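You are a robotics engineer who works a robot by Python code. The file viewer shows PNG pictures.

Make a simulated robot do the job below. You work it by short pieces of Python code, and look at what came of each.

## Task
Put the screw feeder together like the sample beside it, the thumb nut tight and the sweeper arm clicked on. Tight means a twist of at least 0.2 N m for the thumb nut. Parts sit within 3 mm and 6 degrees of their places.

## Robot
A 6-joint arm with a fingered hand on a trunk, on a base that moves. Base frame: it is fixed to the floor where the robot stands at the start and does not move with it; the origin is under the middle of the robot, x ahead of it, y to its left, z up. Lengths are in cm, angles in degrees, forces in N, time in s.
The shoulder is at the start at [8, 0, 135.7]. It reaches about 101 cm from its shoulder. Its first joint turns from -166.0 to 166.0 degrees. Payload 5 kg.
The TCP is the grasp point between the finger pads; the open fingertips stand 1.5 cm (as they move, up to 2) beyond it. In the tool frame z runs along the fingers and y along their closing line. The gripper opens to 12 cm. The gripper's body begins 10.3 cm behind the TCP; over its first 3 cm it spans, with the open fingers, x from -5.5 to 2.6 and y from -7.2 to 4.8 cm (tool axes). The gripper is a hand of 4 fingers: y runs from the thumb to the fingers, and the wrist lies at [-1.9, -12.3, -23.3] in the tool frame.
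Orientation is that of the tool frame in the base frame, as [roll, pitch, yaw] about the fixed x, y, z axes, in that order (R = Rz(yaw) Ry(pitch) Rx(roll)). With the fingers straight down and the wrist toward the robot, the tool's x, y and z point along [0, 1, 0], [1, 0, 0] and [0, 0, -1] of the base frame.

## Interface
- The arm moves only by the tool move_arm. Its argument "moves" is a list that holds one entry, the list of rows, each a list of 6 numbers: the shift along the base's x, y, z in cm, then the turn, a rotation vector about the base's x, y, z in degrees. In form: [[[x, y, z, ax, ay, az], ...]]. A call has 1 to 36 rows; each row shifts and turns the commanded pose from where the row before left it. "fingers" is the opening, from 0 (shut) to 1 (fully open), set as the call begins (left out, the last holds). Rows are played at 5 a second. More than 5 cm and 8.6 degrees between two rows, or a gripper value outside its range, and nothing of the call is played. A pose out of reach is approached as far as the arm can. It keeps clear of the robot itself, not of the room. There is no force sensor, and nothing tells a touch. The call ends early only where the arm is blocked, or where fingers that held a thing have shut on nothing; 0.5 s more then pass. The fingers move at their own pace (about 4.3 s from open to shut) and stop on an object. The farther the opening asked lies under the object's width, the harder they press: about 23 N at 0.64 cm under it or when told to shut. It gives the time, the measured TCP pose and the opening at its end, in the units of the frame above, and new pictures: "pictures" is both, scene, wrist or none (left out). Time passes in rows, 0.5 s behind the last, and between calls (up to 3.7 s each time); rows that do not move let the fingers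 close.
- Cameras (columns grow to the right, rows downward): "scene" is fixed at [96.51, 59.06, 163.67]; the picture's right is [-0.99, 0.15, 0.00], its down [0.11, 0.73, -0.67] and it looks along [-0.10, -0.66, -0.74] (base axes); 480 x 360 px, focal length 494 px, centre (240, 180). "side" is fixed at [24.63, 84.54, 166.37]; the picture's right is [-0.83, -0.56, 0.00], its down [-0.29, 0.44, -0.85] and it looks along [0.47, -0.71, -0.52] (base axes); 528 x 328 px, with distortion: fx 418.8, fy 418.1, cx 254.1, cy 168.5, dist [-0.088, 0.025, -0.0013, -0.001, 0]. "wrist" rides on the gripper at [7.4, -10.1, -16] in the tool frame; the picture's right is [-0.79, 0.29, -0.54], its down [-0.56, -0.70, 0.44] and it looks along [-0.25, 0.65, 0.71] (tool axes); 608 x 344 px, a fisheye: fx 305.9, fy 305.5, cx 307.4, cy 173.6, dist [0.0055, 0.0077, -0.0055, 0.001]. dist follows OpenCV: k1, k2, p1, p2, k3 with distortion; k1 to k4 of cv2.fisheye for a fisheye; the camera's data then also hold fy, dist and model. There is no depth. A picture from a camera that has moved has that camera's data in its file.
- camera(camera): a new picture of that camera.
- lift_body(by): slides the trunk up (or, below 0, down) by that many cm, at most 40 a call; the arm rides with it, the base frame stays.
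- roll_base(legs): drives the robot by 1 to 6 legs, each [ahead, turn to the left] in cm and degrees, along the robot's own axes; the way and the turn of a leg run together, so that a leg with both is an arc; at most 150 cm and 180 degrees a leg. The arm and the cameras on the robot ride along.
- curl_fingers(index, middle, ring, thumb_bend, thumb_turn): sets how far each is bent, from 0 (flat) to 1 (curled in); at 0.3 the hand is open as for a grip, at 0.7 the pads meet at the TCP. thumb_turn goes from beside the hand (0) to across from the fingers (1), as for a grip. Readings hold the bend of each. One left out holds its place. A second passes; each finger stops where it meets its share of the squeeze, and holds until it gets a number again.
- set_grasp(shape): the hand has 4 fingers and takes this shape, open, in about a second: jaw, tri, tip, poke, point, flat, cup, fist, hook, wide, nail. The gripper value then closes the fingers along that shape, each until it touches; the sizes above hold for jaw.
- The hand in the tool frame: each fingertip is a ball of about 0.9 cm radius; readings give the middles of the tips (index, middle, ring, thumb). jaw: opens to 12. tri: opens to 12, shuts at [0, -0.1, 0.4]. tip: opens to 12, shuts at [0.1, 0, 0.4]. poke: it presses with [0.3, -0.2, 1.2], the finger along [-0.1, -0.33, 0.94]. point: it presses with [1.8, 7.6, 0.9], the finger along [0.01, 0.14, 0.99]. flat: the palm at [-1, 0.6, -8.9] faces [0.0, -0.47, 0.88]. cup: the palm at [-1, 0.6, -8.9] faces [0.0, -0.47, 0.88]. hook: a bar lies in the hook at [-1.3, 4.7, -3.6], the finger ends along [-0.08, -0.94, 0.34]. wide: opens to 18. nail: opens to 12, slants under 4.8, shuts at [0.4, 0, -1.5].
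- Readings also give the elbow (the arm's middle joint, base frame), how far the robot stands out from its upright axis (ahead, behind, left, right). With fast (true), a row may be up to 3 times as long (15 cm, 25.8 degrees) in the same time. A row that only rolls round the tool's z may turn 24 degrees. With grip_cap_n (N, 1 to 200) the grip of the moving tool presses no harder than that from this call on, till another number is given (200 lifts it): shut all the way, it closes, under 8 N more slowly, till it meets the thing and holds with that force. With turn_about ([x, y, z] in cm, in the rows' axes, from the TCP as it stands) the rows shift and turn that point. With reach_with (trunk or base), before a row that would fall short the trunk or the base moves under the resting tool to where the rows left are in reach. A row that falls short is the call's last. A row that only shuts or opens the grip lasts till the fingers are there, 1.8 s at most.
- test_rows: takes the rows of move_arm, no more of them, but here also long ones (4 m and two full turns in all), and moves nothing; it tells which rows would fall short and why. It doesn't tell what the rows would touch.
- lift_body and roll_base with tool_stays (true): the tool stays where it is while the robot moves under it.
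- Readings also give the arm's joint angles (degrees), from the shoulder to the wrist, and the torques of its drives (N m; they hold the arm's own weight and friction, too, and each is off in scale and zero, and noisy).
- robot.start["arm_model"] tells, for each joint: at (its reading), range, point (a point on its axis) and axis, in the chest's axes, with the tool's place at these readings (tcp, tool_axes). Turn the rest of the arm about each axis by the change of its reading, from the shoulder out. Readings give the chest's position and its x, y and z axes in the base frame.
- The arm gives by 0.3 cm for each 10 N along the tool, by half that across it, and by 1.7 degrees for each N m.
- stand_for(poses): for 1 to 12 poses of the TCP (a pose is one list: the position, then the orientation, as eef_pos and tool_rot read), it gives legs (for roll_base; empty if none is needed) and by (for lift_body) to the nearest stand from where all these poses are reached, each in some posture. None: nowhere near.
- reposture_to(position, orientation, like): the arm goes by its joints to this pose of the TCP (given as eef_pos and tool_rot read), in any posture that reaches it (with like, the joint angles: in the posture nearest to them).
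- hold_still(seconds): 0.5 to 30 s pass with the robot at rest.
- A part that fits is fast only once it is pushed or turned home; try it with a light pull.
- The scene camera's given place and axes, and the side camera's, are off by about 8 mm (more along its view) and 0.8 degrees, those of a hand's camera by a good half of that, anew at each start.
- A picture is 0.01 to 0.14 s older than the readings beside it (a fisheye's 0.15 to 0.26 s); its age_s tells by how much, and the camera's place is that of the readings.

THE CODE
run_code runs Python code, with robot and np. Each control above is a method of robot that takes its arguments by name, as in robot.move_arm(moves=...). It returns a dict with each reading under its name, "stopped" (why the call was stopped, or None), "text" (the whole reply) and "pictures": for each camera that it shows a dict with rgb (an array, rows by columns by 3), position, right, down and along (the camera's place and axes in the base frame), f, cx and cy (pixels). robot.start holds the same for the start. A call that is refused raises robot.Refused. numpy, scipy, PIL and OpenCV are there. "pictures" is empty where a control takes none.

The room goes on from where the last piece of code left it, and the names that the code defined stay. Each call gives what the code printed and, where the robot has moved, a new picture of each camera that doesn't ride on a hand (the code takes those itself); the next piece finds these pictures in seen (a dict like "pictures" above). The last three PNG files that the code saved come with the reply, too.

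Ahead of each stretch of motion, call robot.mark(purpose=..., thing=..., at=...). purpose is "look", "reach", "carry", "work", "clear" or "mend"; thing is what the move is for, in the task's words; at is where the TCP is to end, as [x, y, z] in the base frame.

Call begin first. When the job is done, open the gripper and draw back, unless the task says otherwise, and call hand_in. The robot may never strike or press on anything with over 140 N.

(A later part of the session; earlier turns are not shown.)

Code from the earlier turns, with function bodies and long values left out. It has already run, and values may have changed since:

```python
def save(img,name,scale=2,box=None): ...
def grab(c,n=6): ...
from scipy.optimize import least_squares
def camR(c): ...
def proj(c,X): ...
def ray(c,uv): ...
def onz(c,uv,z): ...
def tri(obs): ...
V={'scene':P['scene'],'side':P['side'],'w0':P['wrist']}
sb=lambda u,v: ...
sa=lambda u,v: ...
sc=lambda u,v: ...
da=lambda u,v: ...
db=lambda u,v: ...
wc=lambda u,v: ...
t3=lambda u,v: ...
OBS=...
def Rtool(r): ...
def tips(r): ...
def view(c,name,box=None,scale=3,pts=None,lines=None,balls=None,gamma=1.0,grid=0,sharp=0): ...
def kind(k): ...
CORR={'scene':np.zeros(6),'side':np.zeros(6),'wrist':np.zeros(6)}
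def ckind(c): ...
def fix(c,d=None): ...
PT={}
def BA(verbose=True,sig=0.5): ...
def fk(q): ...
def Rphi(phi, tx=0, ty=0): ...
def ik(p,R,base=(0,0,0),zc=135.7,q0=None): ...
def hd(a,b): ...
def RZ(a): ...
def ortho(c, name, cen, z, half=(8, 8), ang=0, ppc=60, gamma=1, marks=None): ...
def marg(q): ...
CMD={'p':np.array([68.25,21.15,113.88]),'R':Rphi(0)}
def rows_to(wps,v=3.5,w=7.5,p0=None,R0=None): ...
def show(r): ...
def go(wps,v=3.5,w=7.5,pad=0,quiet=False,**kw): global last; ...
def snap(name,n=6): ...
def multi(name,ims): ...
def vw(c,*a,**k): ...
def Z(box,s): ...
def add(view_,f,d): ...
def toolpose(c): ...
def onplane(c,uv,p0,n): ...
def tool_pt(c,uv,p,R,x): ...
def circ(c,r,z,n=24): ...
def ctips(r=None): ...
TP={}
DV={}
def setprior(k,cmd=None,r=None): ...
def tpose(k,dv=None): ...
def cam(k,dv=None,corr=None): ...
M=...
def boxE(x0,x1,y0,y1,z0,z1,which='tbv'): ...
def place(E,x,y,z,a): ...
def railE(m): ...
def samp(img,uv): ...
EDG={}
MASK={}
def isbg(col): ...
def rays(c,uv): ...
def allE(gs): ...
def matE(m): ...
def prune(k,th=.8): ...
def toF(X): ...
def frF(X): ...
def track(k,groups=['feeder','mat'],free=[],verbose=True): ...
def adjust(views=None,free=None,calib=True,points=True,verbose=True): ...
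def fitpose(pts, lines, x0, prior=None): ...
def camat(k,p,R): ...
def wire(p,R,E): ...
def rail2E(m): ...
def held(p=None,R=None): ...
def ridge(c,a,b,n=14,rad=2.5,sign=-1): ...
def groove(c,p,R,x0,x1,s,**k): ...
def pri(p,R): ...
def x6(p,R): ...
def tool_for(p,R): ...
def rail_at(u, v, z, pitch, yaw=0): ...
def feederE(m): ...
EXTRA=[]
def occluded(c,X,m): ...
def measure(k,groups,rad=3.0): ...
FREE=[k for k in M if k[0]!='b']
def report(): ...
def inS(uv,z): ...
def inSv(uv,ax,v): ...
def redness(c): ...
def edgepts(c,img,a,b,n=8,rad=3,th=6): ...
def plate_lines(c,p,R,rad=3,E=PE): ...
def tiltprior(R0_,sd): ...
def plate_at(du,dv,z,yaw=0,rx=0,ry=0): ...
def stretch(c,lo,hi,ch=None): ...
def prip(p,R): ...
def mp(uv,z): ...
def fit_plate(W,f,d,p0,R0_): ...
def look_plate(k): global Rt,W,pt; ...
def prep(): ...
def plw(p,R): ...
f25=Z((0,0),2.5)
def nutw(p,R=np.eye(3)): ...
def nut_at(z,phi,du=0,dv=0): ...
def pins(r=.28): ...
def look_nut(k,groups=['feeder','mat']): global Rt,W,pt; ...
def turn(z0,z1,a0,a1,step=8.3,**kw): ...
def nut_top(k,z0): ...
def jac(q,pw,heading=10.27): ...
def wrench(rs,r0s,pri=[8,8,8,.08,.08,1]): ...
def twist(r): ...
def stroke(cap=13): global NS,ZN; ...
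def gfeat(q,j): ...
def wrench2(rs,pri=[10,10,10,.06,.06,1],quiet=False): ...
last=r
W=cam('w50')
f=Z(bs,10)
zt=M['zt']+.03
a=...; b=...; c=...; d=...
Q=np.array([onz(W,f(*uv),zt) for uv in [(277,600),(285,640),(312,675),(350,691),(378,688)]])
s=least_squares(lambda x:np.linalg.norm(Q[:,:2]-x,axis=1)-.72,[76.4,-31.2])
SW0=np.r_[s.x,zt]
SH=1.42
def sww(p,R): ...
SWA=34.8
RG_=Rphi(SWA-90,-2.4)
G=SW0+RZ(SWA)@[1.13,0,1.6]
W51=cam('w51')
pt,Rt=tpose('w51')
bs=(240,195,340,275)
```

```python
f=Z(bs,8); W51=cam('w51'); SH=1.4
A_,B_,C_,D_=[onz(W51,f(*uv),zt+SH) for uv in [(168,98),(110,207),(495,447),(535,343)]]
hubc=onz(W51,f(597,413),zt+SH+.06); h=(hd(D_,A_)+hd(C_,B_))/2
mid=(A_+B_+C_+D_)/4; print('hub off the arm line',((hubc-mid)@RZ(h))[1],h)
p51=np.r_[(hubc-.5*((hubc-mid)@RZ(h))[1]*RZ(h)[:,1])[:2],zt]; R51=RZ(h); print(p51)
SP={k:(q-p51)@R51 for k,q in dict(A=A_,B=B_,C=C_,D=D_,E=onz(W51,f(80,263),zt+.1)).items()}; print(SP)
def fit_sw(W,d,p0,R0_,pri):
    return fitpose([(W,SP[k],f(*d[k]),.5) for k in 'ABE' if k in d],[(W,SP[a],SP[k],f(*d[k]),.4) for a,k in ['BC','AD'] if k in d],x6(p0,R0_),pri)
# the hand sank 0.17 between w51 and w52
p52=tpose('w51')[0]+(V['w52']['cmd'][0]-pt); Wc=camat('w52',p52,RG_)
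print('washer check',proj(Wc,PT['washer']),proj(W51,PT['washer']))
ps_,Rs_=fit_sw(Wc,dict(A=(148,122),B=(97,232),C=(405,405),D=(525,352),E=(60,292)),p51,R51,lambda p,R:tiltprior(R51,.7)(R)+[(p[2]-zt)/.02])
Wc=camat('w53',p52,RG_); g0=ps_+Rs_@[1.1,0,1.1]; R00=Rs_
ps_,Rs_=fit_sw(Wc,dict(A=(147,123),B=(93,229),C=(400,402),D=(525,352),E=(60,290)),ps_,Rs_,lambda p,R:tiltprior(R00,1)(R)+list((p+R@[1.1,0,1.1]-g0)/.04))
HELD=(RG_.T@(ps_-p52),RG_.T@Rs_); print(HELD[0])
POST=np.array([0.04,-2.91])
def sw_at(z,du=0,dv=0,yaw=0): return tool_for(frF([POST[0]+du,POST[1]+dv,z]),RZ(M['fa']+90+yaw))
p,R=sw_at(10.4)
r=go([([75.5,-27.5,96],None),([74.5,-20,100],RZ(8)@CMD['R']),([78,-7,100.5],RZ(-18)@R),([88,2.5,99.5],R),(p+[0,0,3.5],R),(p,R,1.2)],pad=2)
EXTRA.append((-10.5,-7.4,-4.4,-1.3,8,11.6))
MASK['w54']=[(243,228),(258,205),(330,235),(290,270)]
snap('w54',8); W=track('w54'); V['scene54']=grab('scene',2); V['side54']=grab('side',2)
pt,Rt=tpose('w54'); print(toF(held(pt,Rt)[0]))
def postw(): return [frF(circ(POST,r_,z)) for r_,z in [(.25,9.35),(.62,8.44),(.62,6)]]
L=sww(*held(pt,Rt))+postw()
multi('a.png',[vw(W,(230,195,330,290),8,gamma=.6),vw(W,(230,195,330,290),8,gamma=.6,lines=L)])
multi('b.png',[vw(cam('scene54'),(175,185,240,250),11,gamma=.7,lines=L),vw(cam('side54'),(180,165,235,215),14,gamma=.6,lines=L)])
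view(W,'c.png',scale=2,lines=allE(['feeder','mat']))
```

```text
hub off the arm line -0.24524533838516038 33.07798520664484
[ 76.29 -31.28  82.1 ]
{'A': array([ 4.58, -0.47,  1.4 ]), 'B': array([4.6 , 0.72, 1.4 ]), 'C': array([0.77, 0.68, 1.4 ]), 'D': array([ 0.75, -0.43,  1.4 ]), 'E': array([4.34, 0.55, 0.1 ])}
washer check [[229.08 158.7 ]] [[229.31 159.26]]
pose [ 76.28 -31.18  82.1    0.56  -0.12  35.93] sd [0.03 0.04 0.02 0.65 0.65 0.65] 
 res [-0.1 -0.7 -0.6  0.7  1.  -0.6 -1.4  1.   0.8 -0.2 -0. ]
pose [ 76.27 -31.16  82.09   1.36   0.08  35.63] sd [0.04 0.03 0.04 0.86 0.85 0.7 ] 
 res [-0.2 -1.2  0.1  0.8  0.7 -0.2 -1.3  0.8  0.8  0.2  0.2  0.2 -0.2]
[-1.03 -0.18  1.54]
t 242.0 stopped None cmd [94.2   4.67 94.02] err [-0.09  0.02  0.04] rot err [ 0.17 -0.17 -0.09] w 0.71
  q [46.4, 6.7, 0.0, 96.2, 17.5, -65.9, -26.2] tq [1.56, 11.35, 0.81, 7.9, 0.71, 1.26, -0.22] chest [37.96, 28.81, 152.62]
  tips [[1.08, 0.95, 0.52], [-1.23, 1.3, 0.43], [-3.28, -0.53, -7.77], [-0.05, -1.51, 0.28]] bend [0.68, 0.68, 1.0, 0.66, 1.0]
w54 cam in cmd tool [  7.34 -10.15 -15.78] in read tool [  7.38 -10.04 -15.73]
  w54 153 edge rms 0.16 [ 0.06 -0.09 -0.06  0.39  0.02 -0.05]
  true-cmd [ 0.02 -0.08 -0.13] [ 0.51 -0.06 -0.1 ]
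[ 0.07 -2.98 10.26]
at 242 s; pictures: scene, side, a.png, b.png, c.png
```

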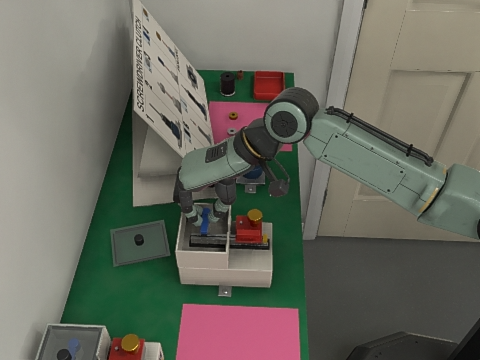

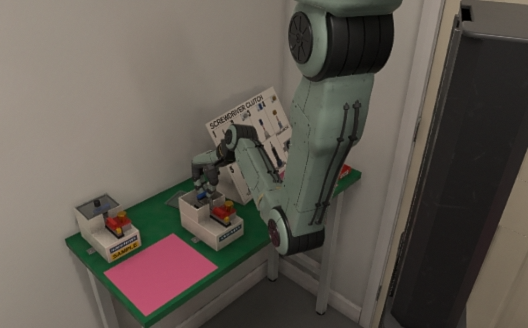

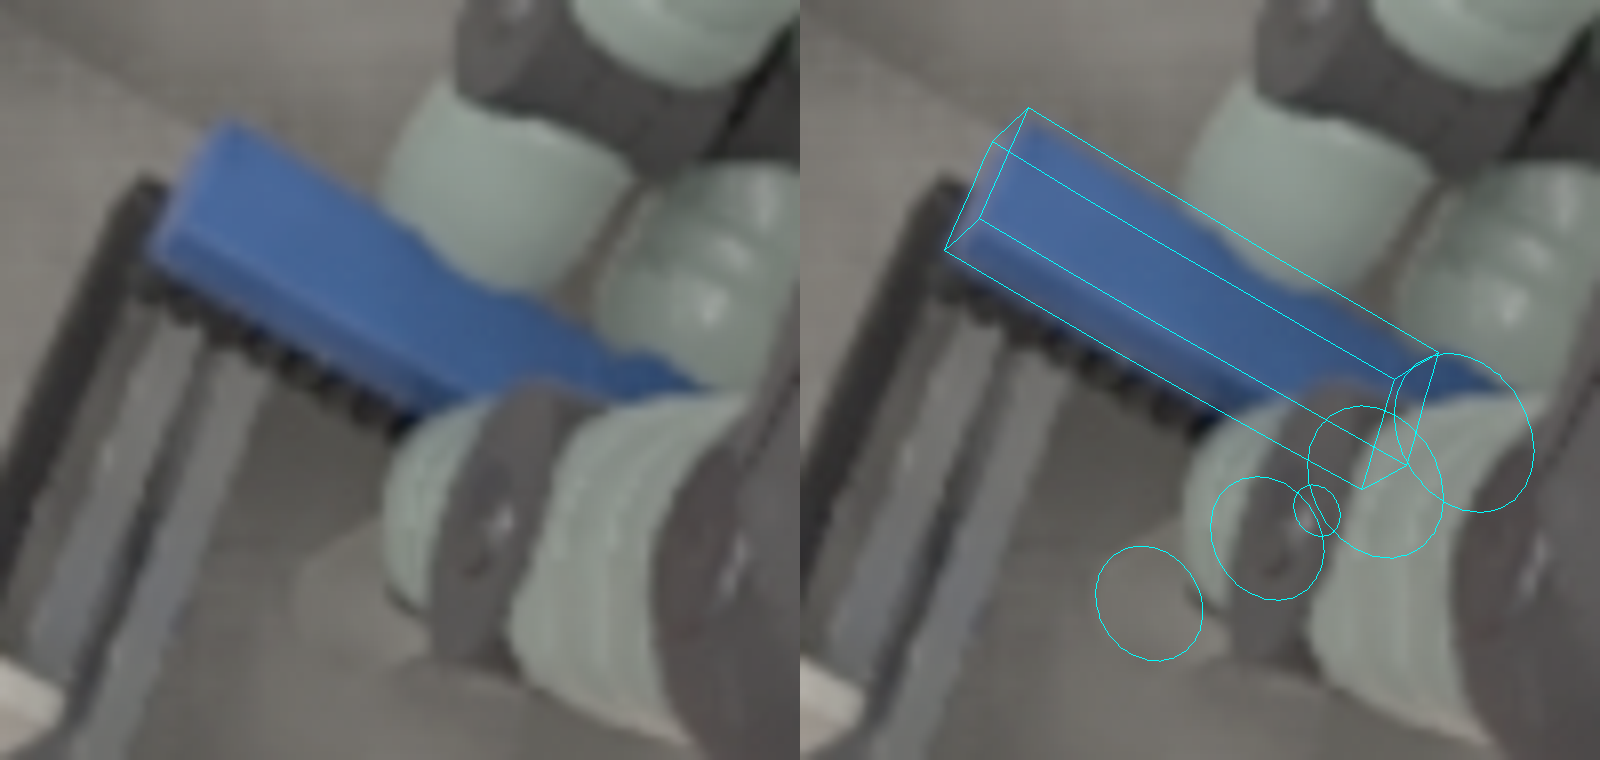

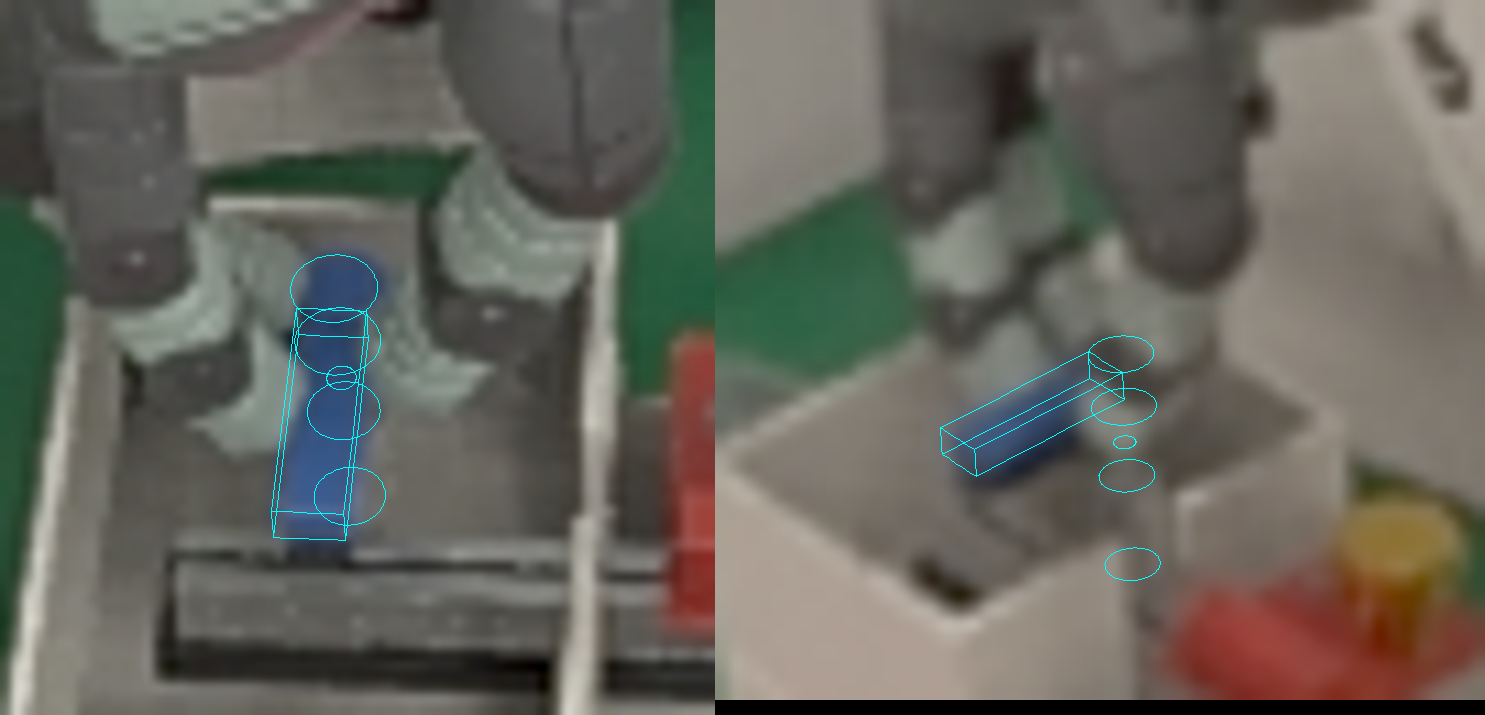

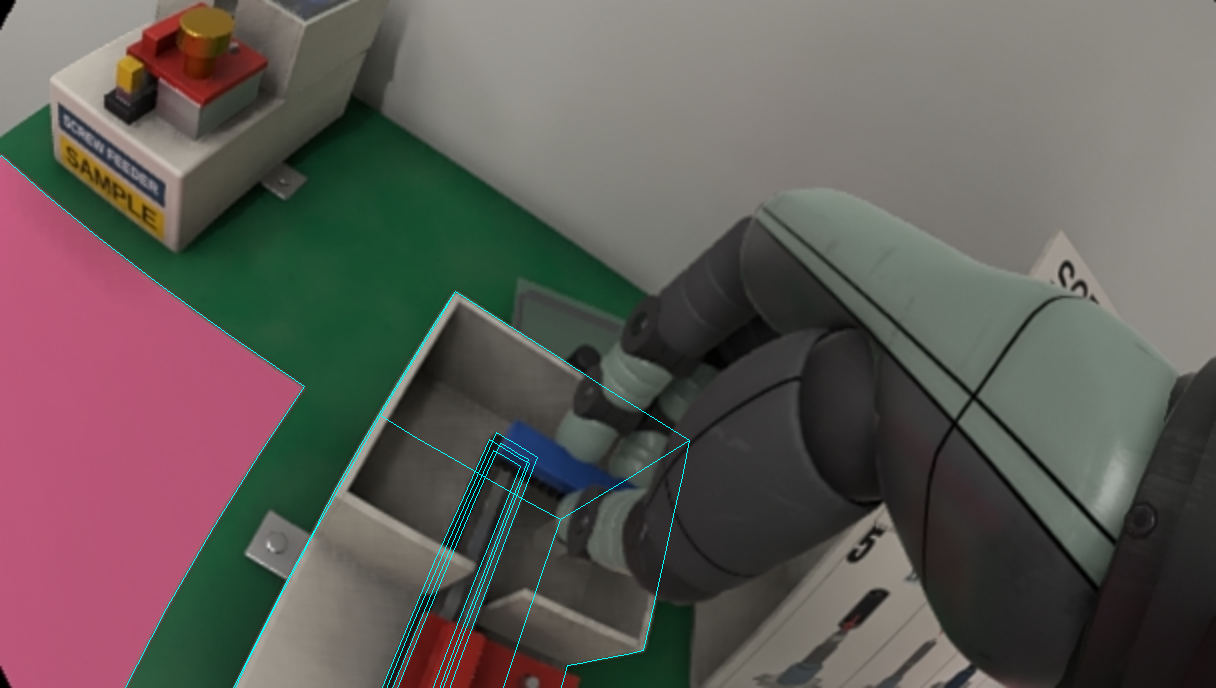

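```python
S=cam('scene54')
ims=[]
for c,z in [(cam('scene19'),8.44),(cam('scene53'),8.44),(S,11.9)]:
    im=ortho(stretch(c,20,160),None,frF([0,-2.9,0]),M['zt']+z,(2,2.5),M['fa'],ppc=130,gamma=.8); ims.append(im)
multi('a.png',ims)
# the sample's sweeper from two wrist views
W19=cam('w19'); W28=cam('w28')
multi('b.png',[vw(W28,(75,10,165,75),9,gamma=.8),vw(cam('w4'),(398,268,448,313),13,gamma=.7)])
```

```text
at 242 s; pictures: a.png, b.png
```

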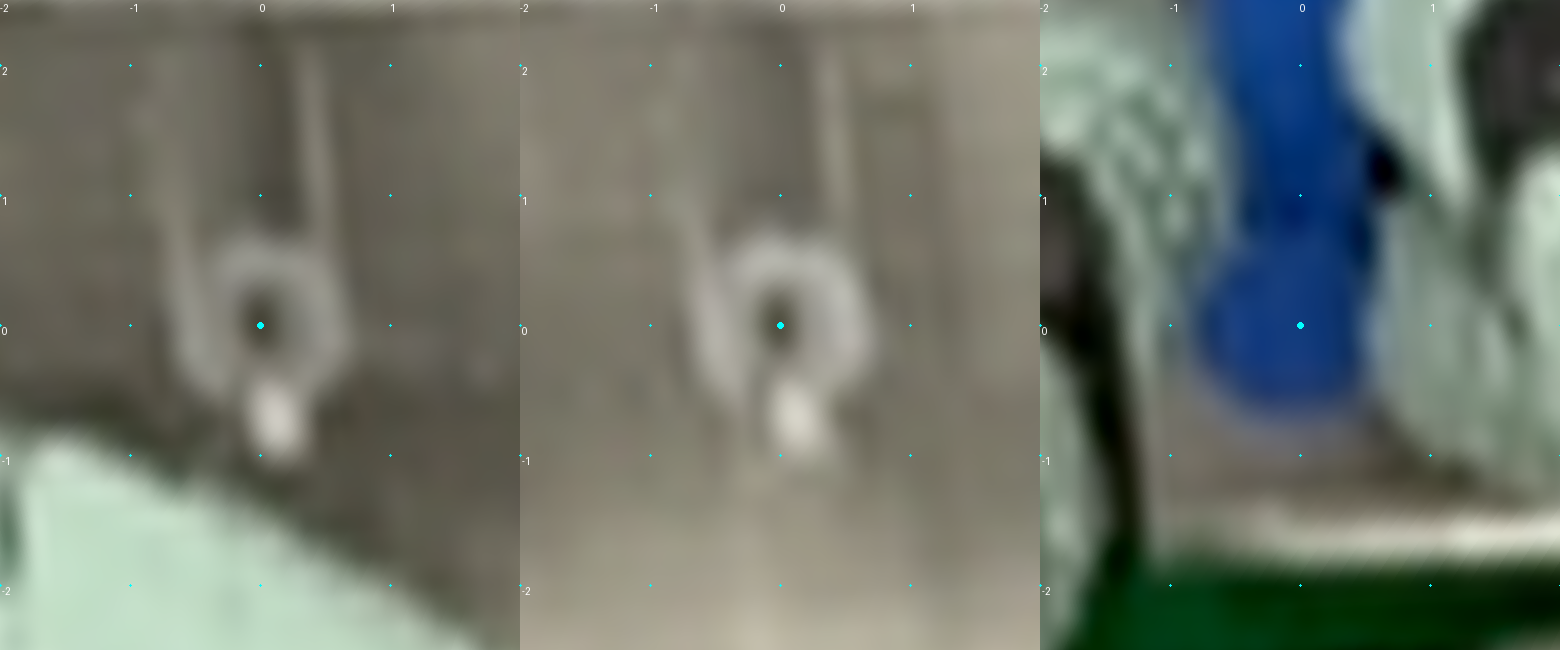

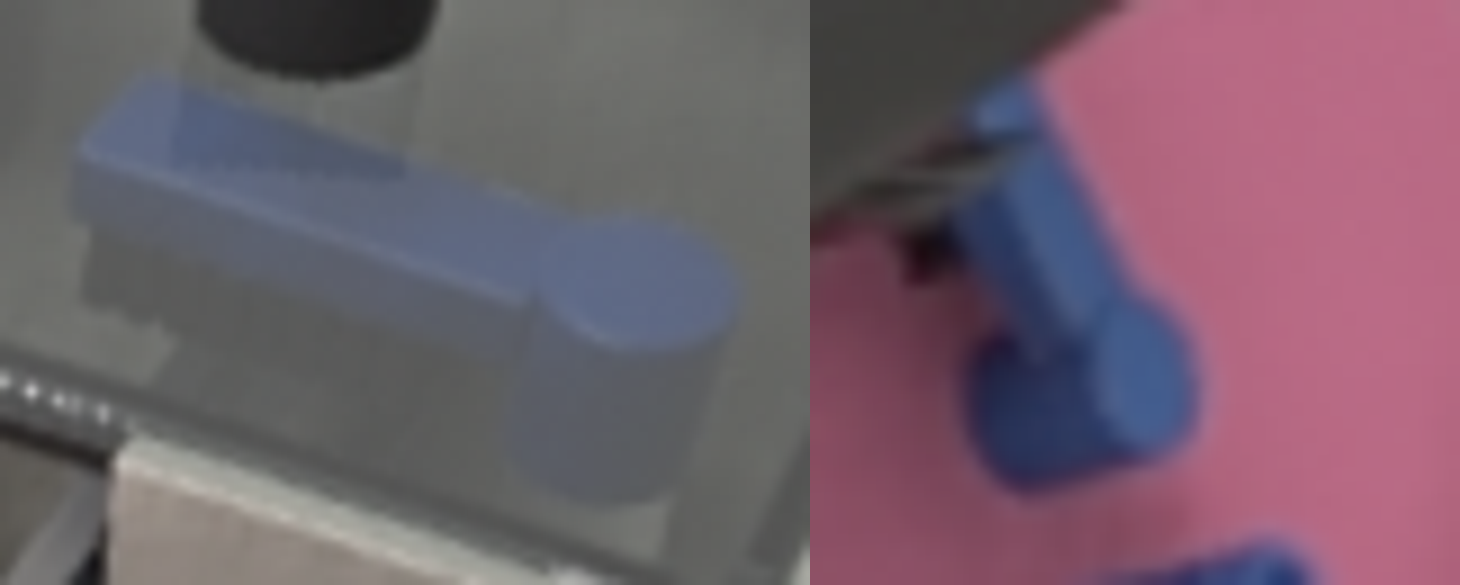

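```python
hp=frF([POST[0]-.02,-2.88,10.44]); HELD=(Rt.T@(hp-pt),HELD[1])
CMD['p']=pt.copy()
robot.mark(purpose='work',thing='sweeper arm',at=list(sw_at(8.4)[0]))
REF=[last]
r=go([sw_at(9.7)+(.4,),sw_at(9.0)+(.18,)],pad=2); wrench([r],REF)
def look_sw(k):
    global W,pt,Rt
    MASK[k]=MASK['w54']; snap(k,6); W=track(k); pt,Rt=tpose(k); print('rigid hub bottom',toF(held(pt,Rt)[0]))
    V['scene'+k[1:]]=grab('scene',2); z=toF(held(pt,Rt)[0])[2]+1.5
    ref=[cam('w54')['position']+10*ray(cam('w54'),Z((230,195),8)(*uv)) for uv in [(228,118),(172,228),(480,400),(612,355)]]
    a=vw(dict(cam('w54'),rgb=W['rgb']),(230,195,330,290),8,gamma=.6,pts=ref)
    multi('a.png',[a,ortho(stretch(cam('scene'+k[1:]),20,160),None,frF([0,-.9,0]),M['zt']+z,(3,3.8),M['fa'],ppc=100,gamma=.8)])
look_sw('w55')
```

```text
t 243.6 stopped None cmd [94.23  4.56 92.44] err [-0.05  0.12  0.06] rot err [ 0.19 -0.08  0.01] w 0.74
  q [46.3, 6.4, 0.0, 94.2, 17.8, -63.6, -26.9] tq [0.95, 8.36, 0.33, 7.14, 0.84, 0.38, -0.2] chest [38.0, 28.99, 152.69]
  tips [[1.08, 0.95, 0.52], [-1.1, 1.36, 0.49], [-3.28, -0.53, -7.77], [-0.05, -1.51, 0.28]] bend [0.68, 0.68, 1.0, 0.66, 1.0]
   hand exerts F [-2.66  2.54 -0.43] M [-0.01 -0.    0.01] sd [1.21 0.67 1.33 0.08 0.08 0.11]
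w55 cam in cmd tool [  7.36 -10.12 -16.13] in read tool [  7.32 -10.04 -16.05]
  w55 151 edge rms 0.17 [-0.05  0.05  0.05  0.3  -0.03 -0.09]
  true-cmd [-0.07  0.08  0.1 ] [ 0.39 -0.11 -0.12]
rigid hub bottom [-0.05 -2.84  9.09]
at 244 s; pictures: scene, side, a.png
```

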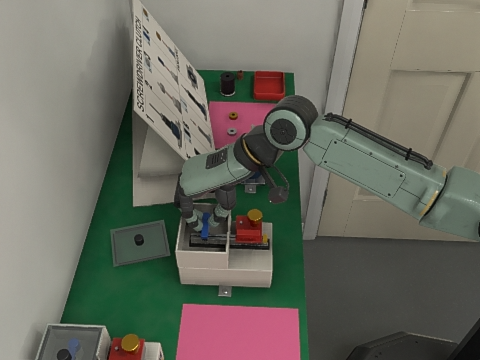

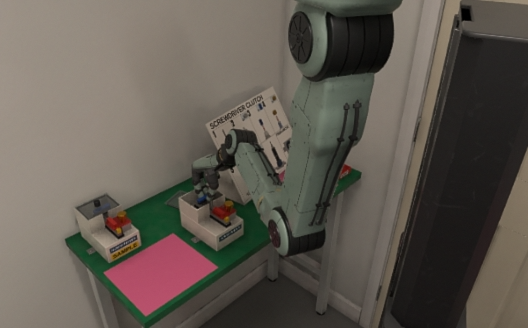

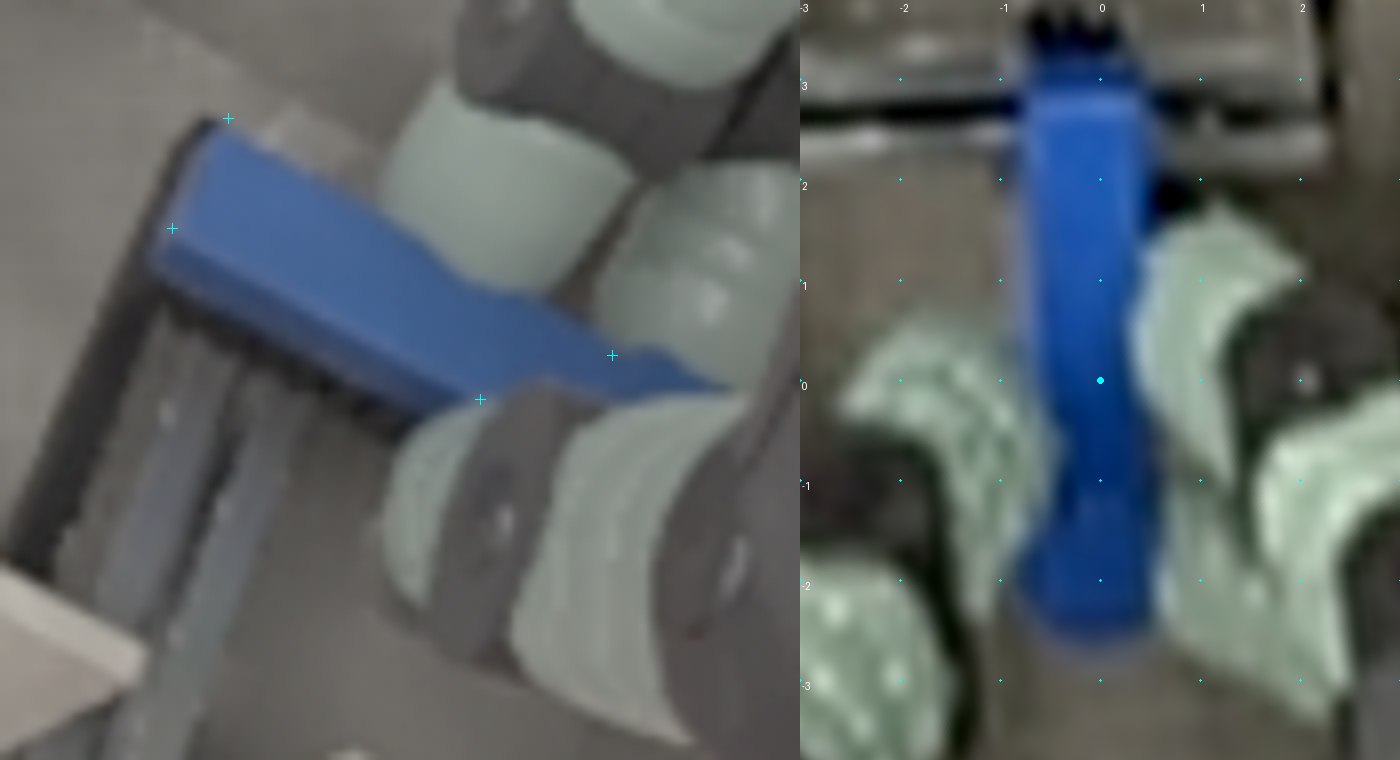

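```python
CMD['p']=CMD['p']+[-.07,.07,.04]
r=go([sw_at(8.95)+(.2,),sw_at(8.45)+(.17,)],pad=1); wrench([r],REF)
look_sw('w56')
```

```text
t 244.7 stopped None cmd [94.23  4.56 91.89] err [0.01 0.11 0.24] rot err [ 0.17 -0.17 -0.09] w 0.74
  q [46.4, 6.5, 0.0, 93.2, 18.0, -62.6, -27.3] tq [1.61, 9.75, -0.18, 6.53, 0.45, 0.92, -0.32] chest [37.88, 29.13, 152.56]
  tips [[1.08, 0.95, 0.52], [-1.13, 1.26, 0.41], [-3.28, -0.53, -7.77], [0.16, -1.54, 0.31]] bend [0.68, 0.68, 1.0, 0.66, 1.0]
   hand exerts F [-0.08 -0.2  -2.95] M [-0.   -0.    0.07] sd [1.22 0.67 1.35 0.08 0.08 0.11]
w56 cam in cmd tool [  7.35 -10.11 -16.08] in read tool [  7.29 -10.09 -15.85]
  w56 152 edge rms 0.16 [-0.04  0.01  0.13  0.29  0.03 -0.  ]
  true-cmd [-0.03  0.03  0.22] [ 0.41 -0.12 -0.12]
rigid hub bottom [ 0.   -2.88  8.66]
at 245 s; pictures: scene, side, a.png
```

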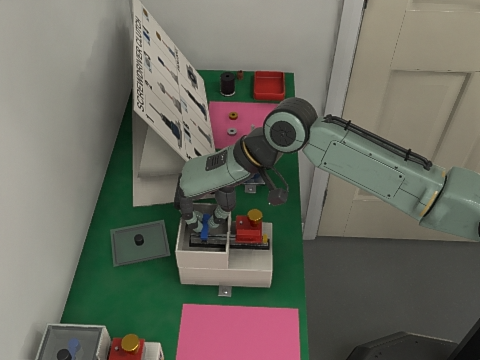

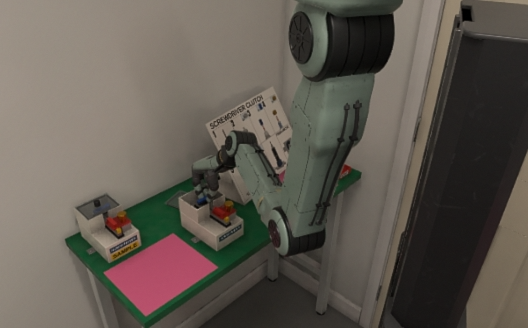

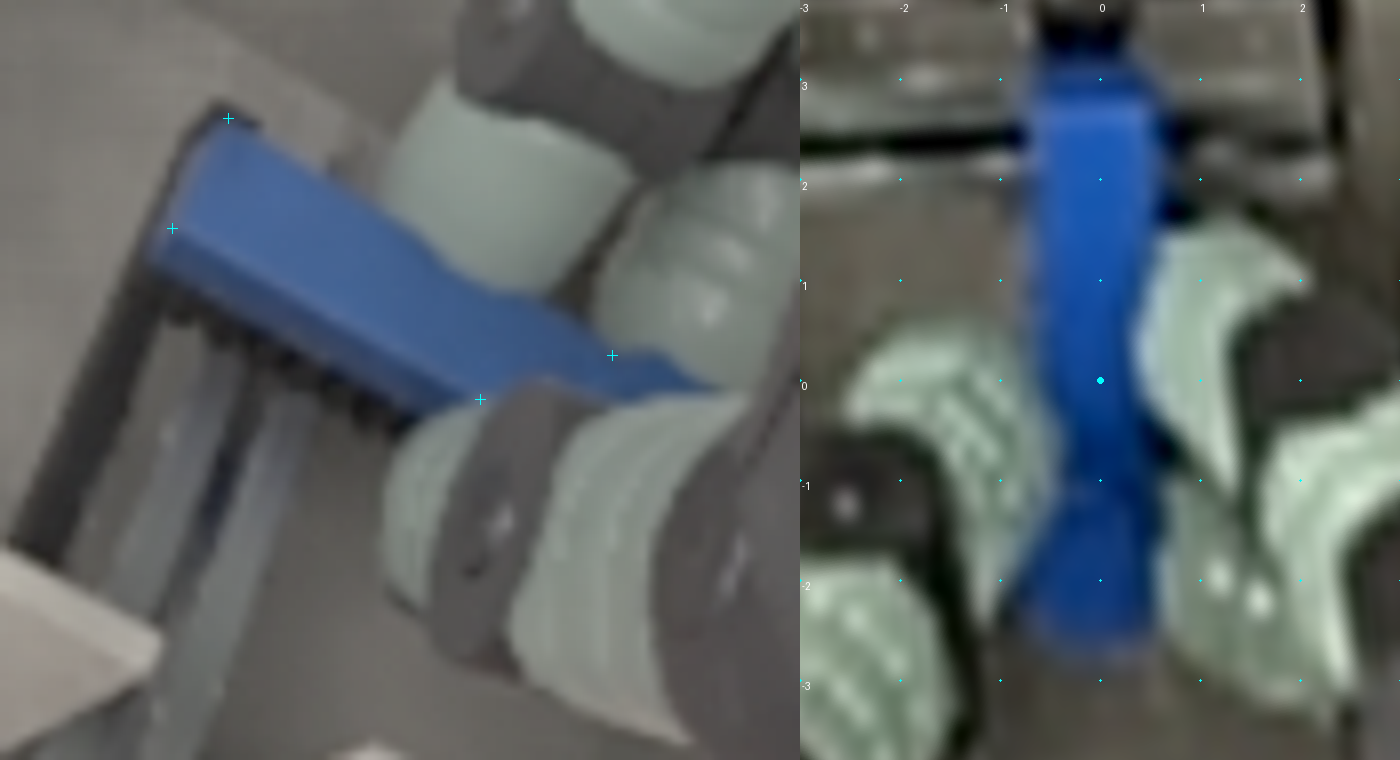

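```python
for z in [8.25,8.05,7.85]:
    r=go([sw_at(z)+(.2,)],pad=1,quiet=True,grip_cap_n=200); w=wrench([r],REF); print(z,r['stopped'],r['eef_pos'],r['fingertips'])
    look_sw('w57'); TP.pop('w57'); EDG.pop('w57')
    if r['stopped']: break
```

```text
hand exerts F [-0.72 -0.16 -4.27] M [-0.    0.02 -0.02] sd [1.23 0.68 1.35 0.08 0.08 0.11]
8.25 None [94.23, 4.67, 92.02] [[1.08, 0.95, 0.52], [-1.15, 1.17, 0.4], [-3.28, -0.53, -7.77], [0.08, -1.4, 0.27]]
w57 cam in cmd tool [  7.28 -10.24 -16.26] in read tool [  7.17 -10.13 -16.01]
  w57 150 edge rms 0.16 [ 0.01 -0.    0.12  0.3  -0.08 -0.08]
  true-cmd [-0.01 -0.01  0.31] [ 0.25 -0.38 -0.15]
rigid hub bottom [ 0.04 -2.91  8.56]
   hand exerts F [ 0.94 -0.71 -9.22] M [ 0.02  0.   -0.05] sd [1.24 0.68 1.35 0.08 0.08 0.11]
8.05 None [94.23, 4.66, 92.01] [[1.08, 0.95, 0.52], [-1.15, 1.17, 0.4], [-3.28, -0.53, -7.77], [0.08, -1.4, 0.27]]
w57 cam in cmd tool [  7.32 -10.12 -16.38] in read tool [  7.18  -9.99 -15.97]
  w57 151 edge rms 0.16 [-0.02 -0.01  0.21  0.2  -0.03 -0.03]
  true-cmd [-0.   -0.03  0.51] [ 0.07 -0.41 -0.13]
rigid hub bottom [ 0.05 -2.93  8.56]
   hand exerts F [ 0.07 -0.84 -9.55] M [ 0.    0.01 -0.03] sd [1.24 0.68 1.35 0.08 0.08 0.11]
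7.85 None [94.24, 4.66, 91.99] [[1.08, 0.95, 0.52], [-1.15, 1.17, 0.4], [-3.28, -0.53, -7.77], [0.08, -1.4, 0.27]]
w57 cam in cmd tool [  7.32 -10.12 -16.55] in read tool [  7.16  -9.97 -16.  ]
  w57 151 edge rms 0.16 [-0.02 -0.02  0.27  0.17 -0.06 -0.01]
  true-cmd [ 0.01 -0.04  0.68] [ 0.03 -0.53 -0.15]
rigid hub bottom [ 0.06 -2.94  8.53]
at 247 s; pictures: scene, side, a.png
```

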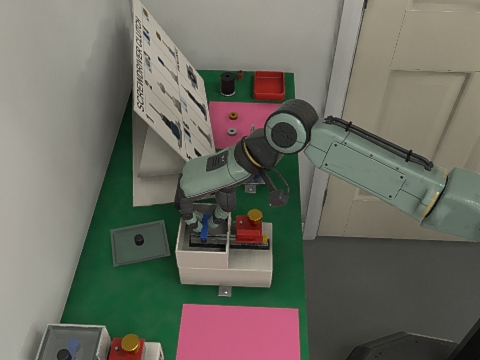

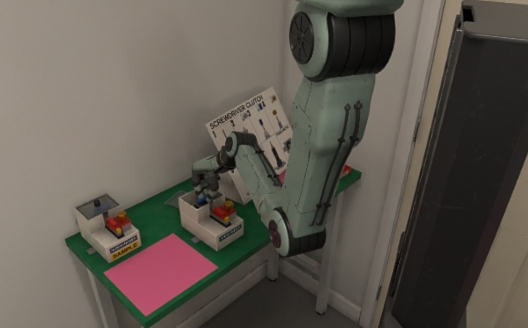

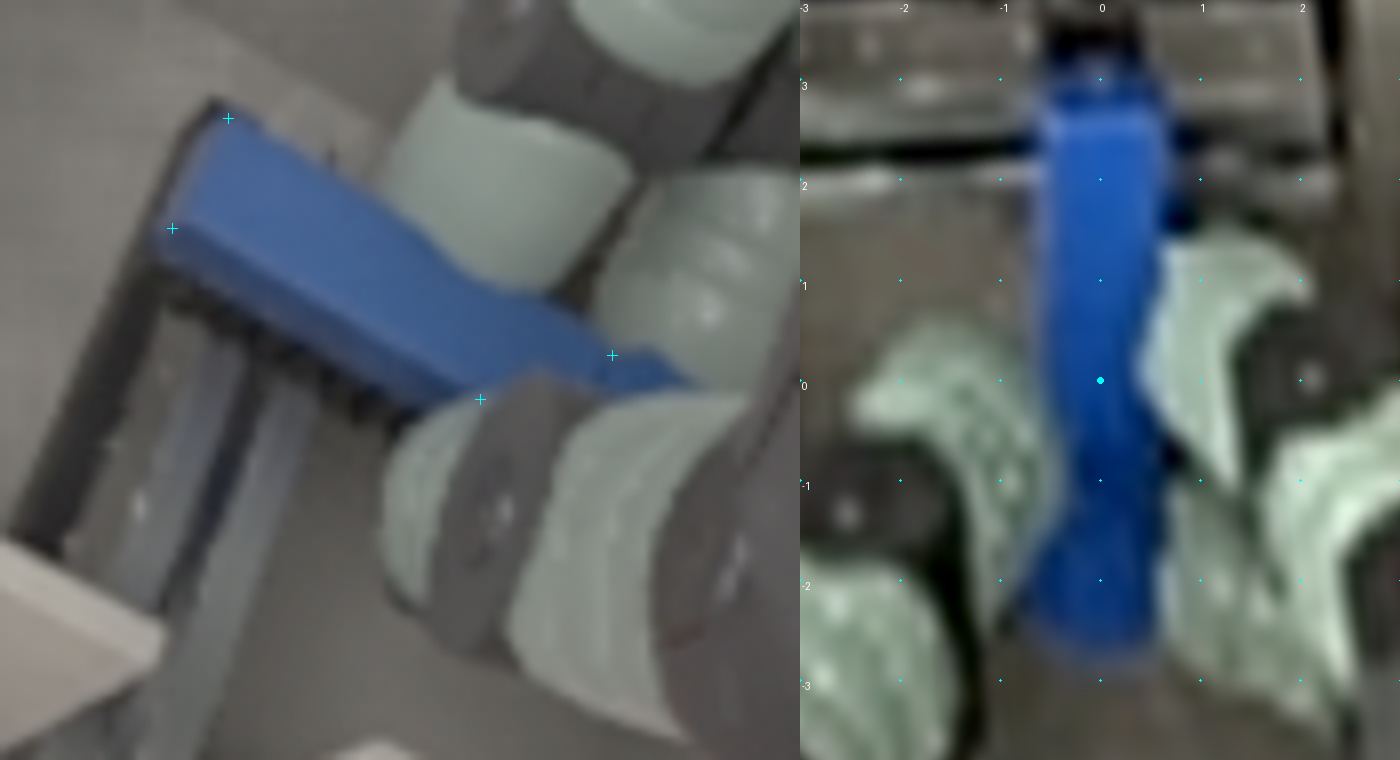

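```python
r=go([sw_at(7.5)+(.2,)],pad=1,quiet=True); w=wrench([r],REF); print(r['stopped'],r['eef_pos'],r['fingertips'])
look_sw('w57'); TP.pop('w57'); EDG.pop('w57')
r=go([sw_at(8.4)+(.5,),sw_at(8.85)+(.15,)],pad=2); w=wrench([r],REF)
look_sw('w58')
```

```text
hand exerts F [  2.11  -1.5  -17.51] M [-0.    0.02 -0.03] sd [1.25 0.68 1.36 0.08 0.08 0.11]
None [94.32, 4.73, 91.95] [[1.08, 0.95, 0.52], [-1.15, 1.17, 0.4], [-3.28, -0.53, -7.77], [0.08, -1.4, 0.27]]
w57 cam in cmd tool [  7.29 -10.28 -16.95] in read tool [  7.06 -10.13 -16.14]
  w57 150 edge rms 0.17 [-0.01 -0.04  0.36  0.18 -0.12 -0.11]
  true-cmd [ 0.01 -0.04  1.  ] [-0.05 -0.74 -0.17]
rigid hub bottom [ 0.07 -2.94  8.5 ]
t 248.7 stopped None cmd [94.23  4.56 92.29] err [ 0.04 -0.    0.1 ] rot err [ 0.13  0.14 -0.19] w 0.67
  q [46.3, 6.6, 0.0, 93.6, 17.7, -63.3, -27.0] tq [1.61, 12.15, 1.16, 7.25, 0.68, 1.13, -0.31] chest [37.96, 29.02, 152.79]
  tips [[1.23, 1.03, 0.53], [-1.07, 1.12, 0.48], [-3.28, -0.53, -7.77], [0.08, -1.4, 0.27]] bend [0.68, 0.68, 1.0, 0.66, 1.0]
   hand exerts F [ 0.39 -0.27 -0.96] M [0.01 0.01 0.11] sd [1.21 0.67 1.34 0.08 0.08 0.11]
w58 cam in cmd tool [  7.36 -10.   -16.1 ] in read tool [  7.34 -10.12 -15.96]
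  w58 151 edge rms 0.17 [ 0.01 -0.02 -0.1   0.21 -0.09 -0.04]
  true-cmd [ 0.03 -0.04 -0.05] [ 0.28 -0.04 -0.18]
rigid hub bottom [ 0.08 -2.94  8.79]
at 249 s; pictures: scene, side, a.png
```

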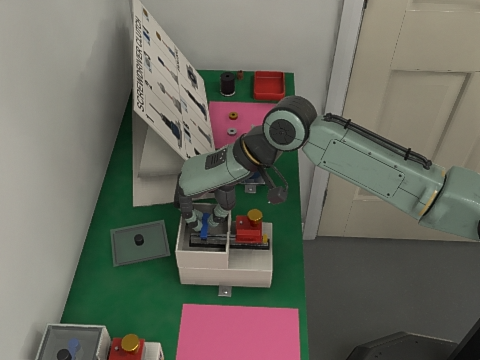

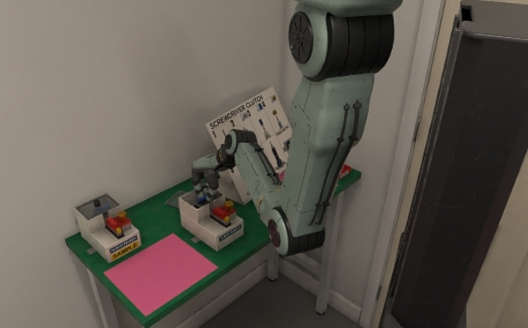

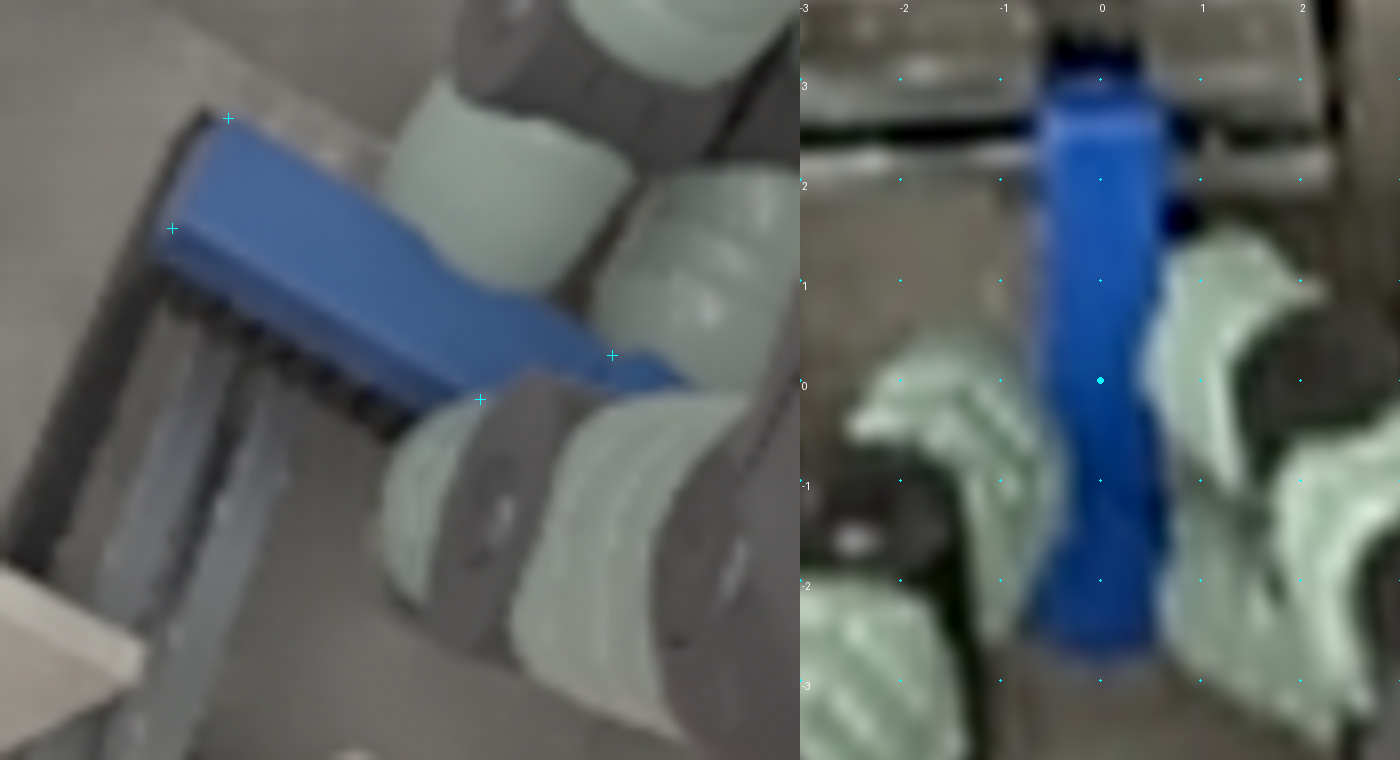

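```python
look_sw('w59')
from PIL import Image
W=V['w59']
Image.fromarray(np.clip(W['rgb'],0,255).astype(np.uint8)).resize((1216,688),Image.LANCZOS).save('b.png')
s=grab('side',4); c=grab('scene',4)
multi('c.png',[Image.fromarray(np.clip(c['rgb'],0,255).astype(np.uint8)).resize((960,720),Image.LANCZOS),Image.fromarray(np.clip(s['rgb'],0,255).astype(np.uint8)).resize((1056,656),Image.LANCZOS)])
```

```text
w59 cam in cmd tool [  7.36 -10.   -16.1 ] in read tool [  7.34 -10.12 -15.96]
  w59 151 edge rms 0.17 [ 0.01 -0.02 -0.1   0.21 -0.07 -0.05]
  true-cmd [ 0.03 -0.04 -0.05] [ 0.27 -0.03 -0.19]
rigid hub bottom [ 0.08 -2.94  8.79]
at 249 s; pictures: a.png, b.png
```

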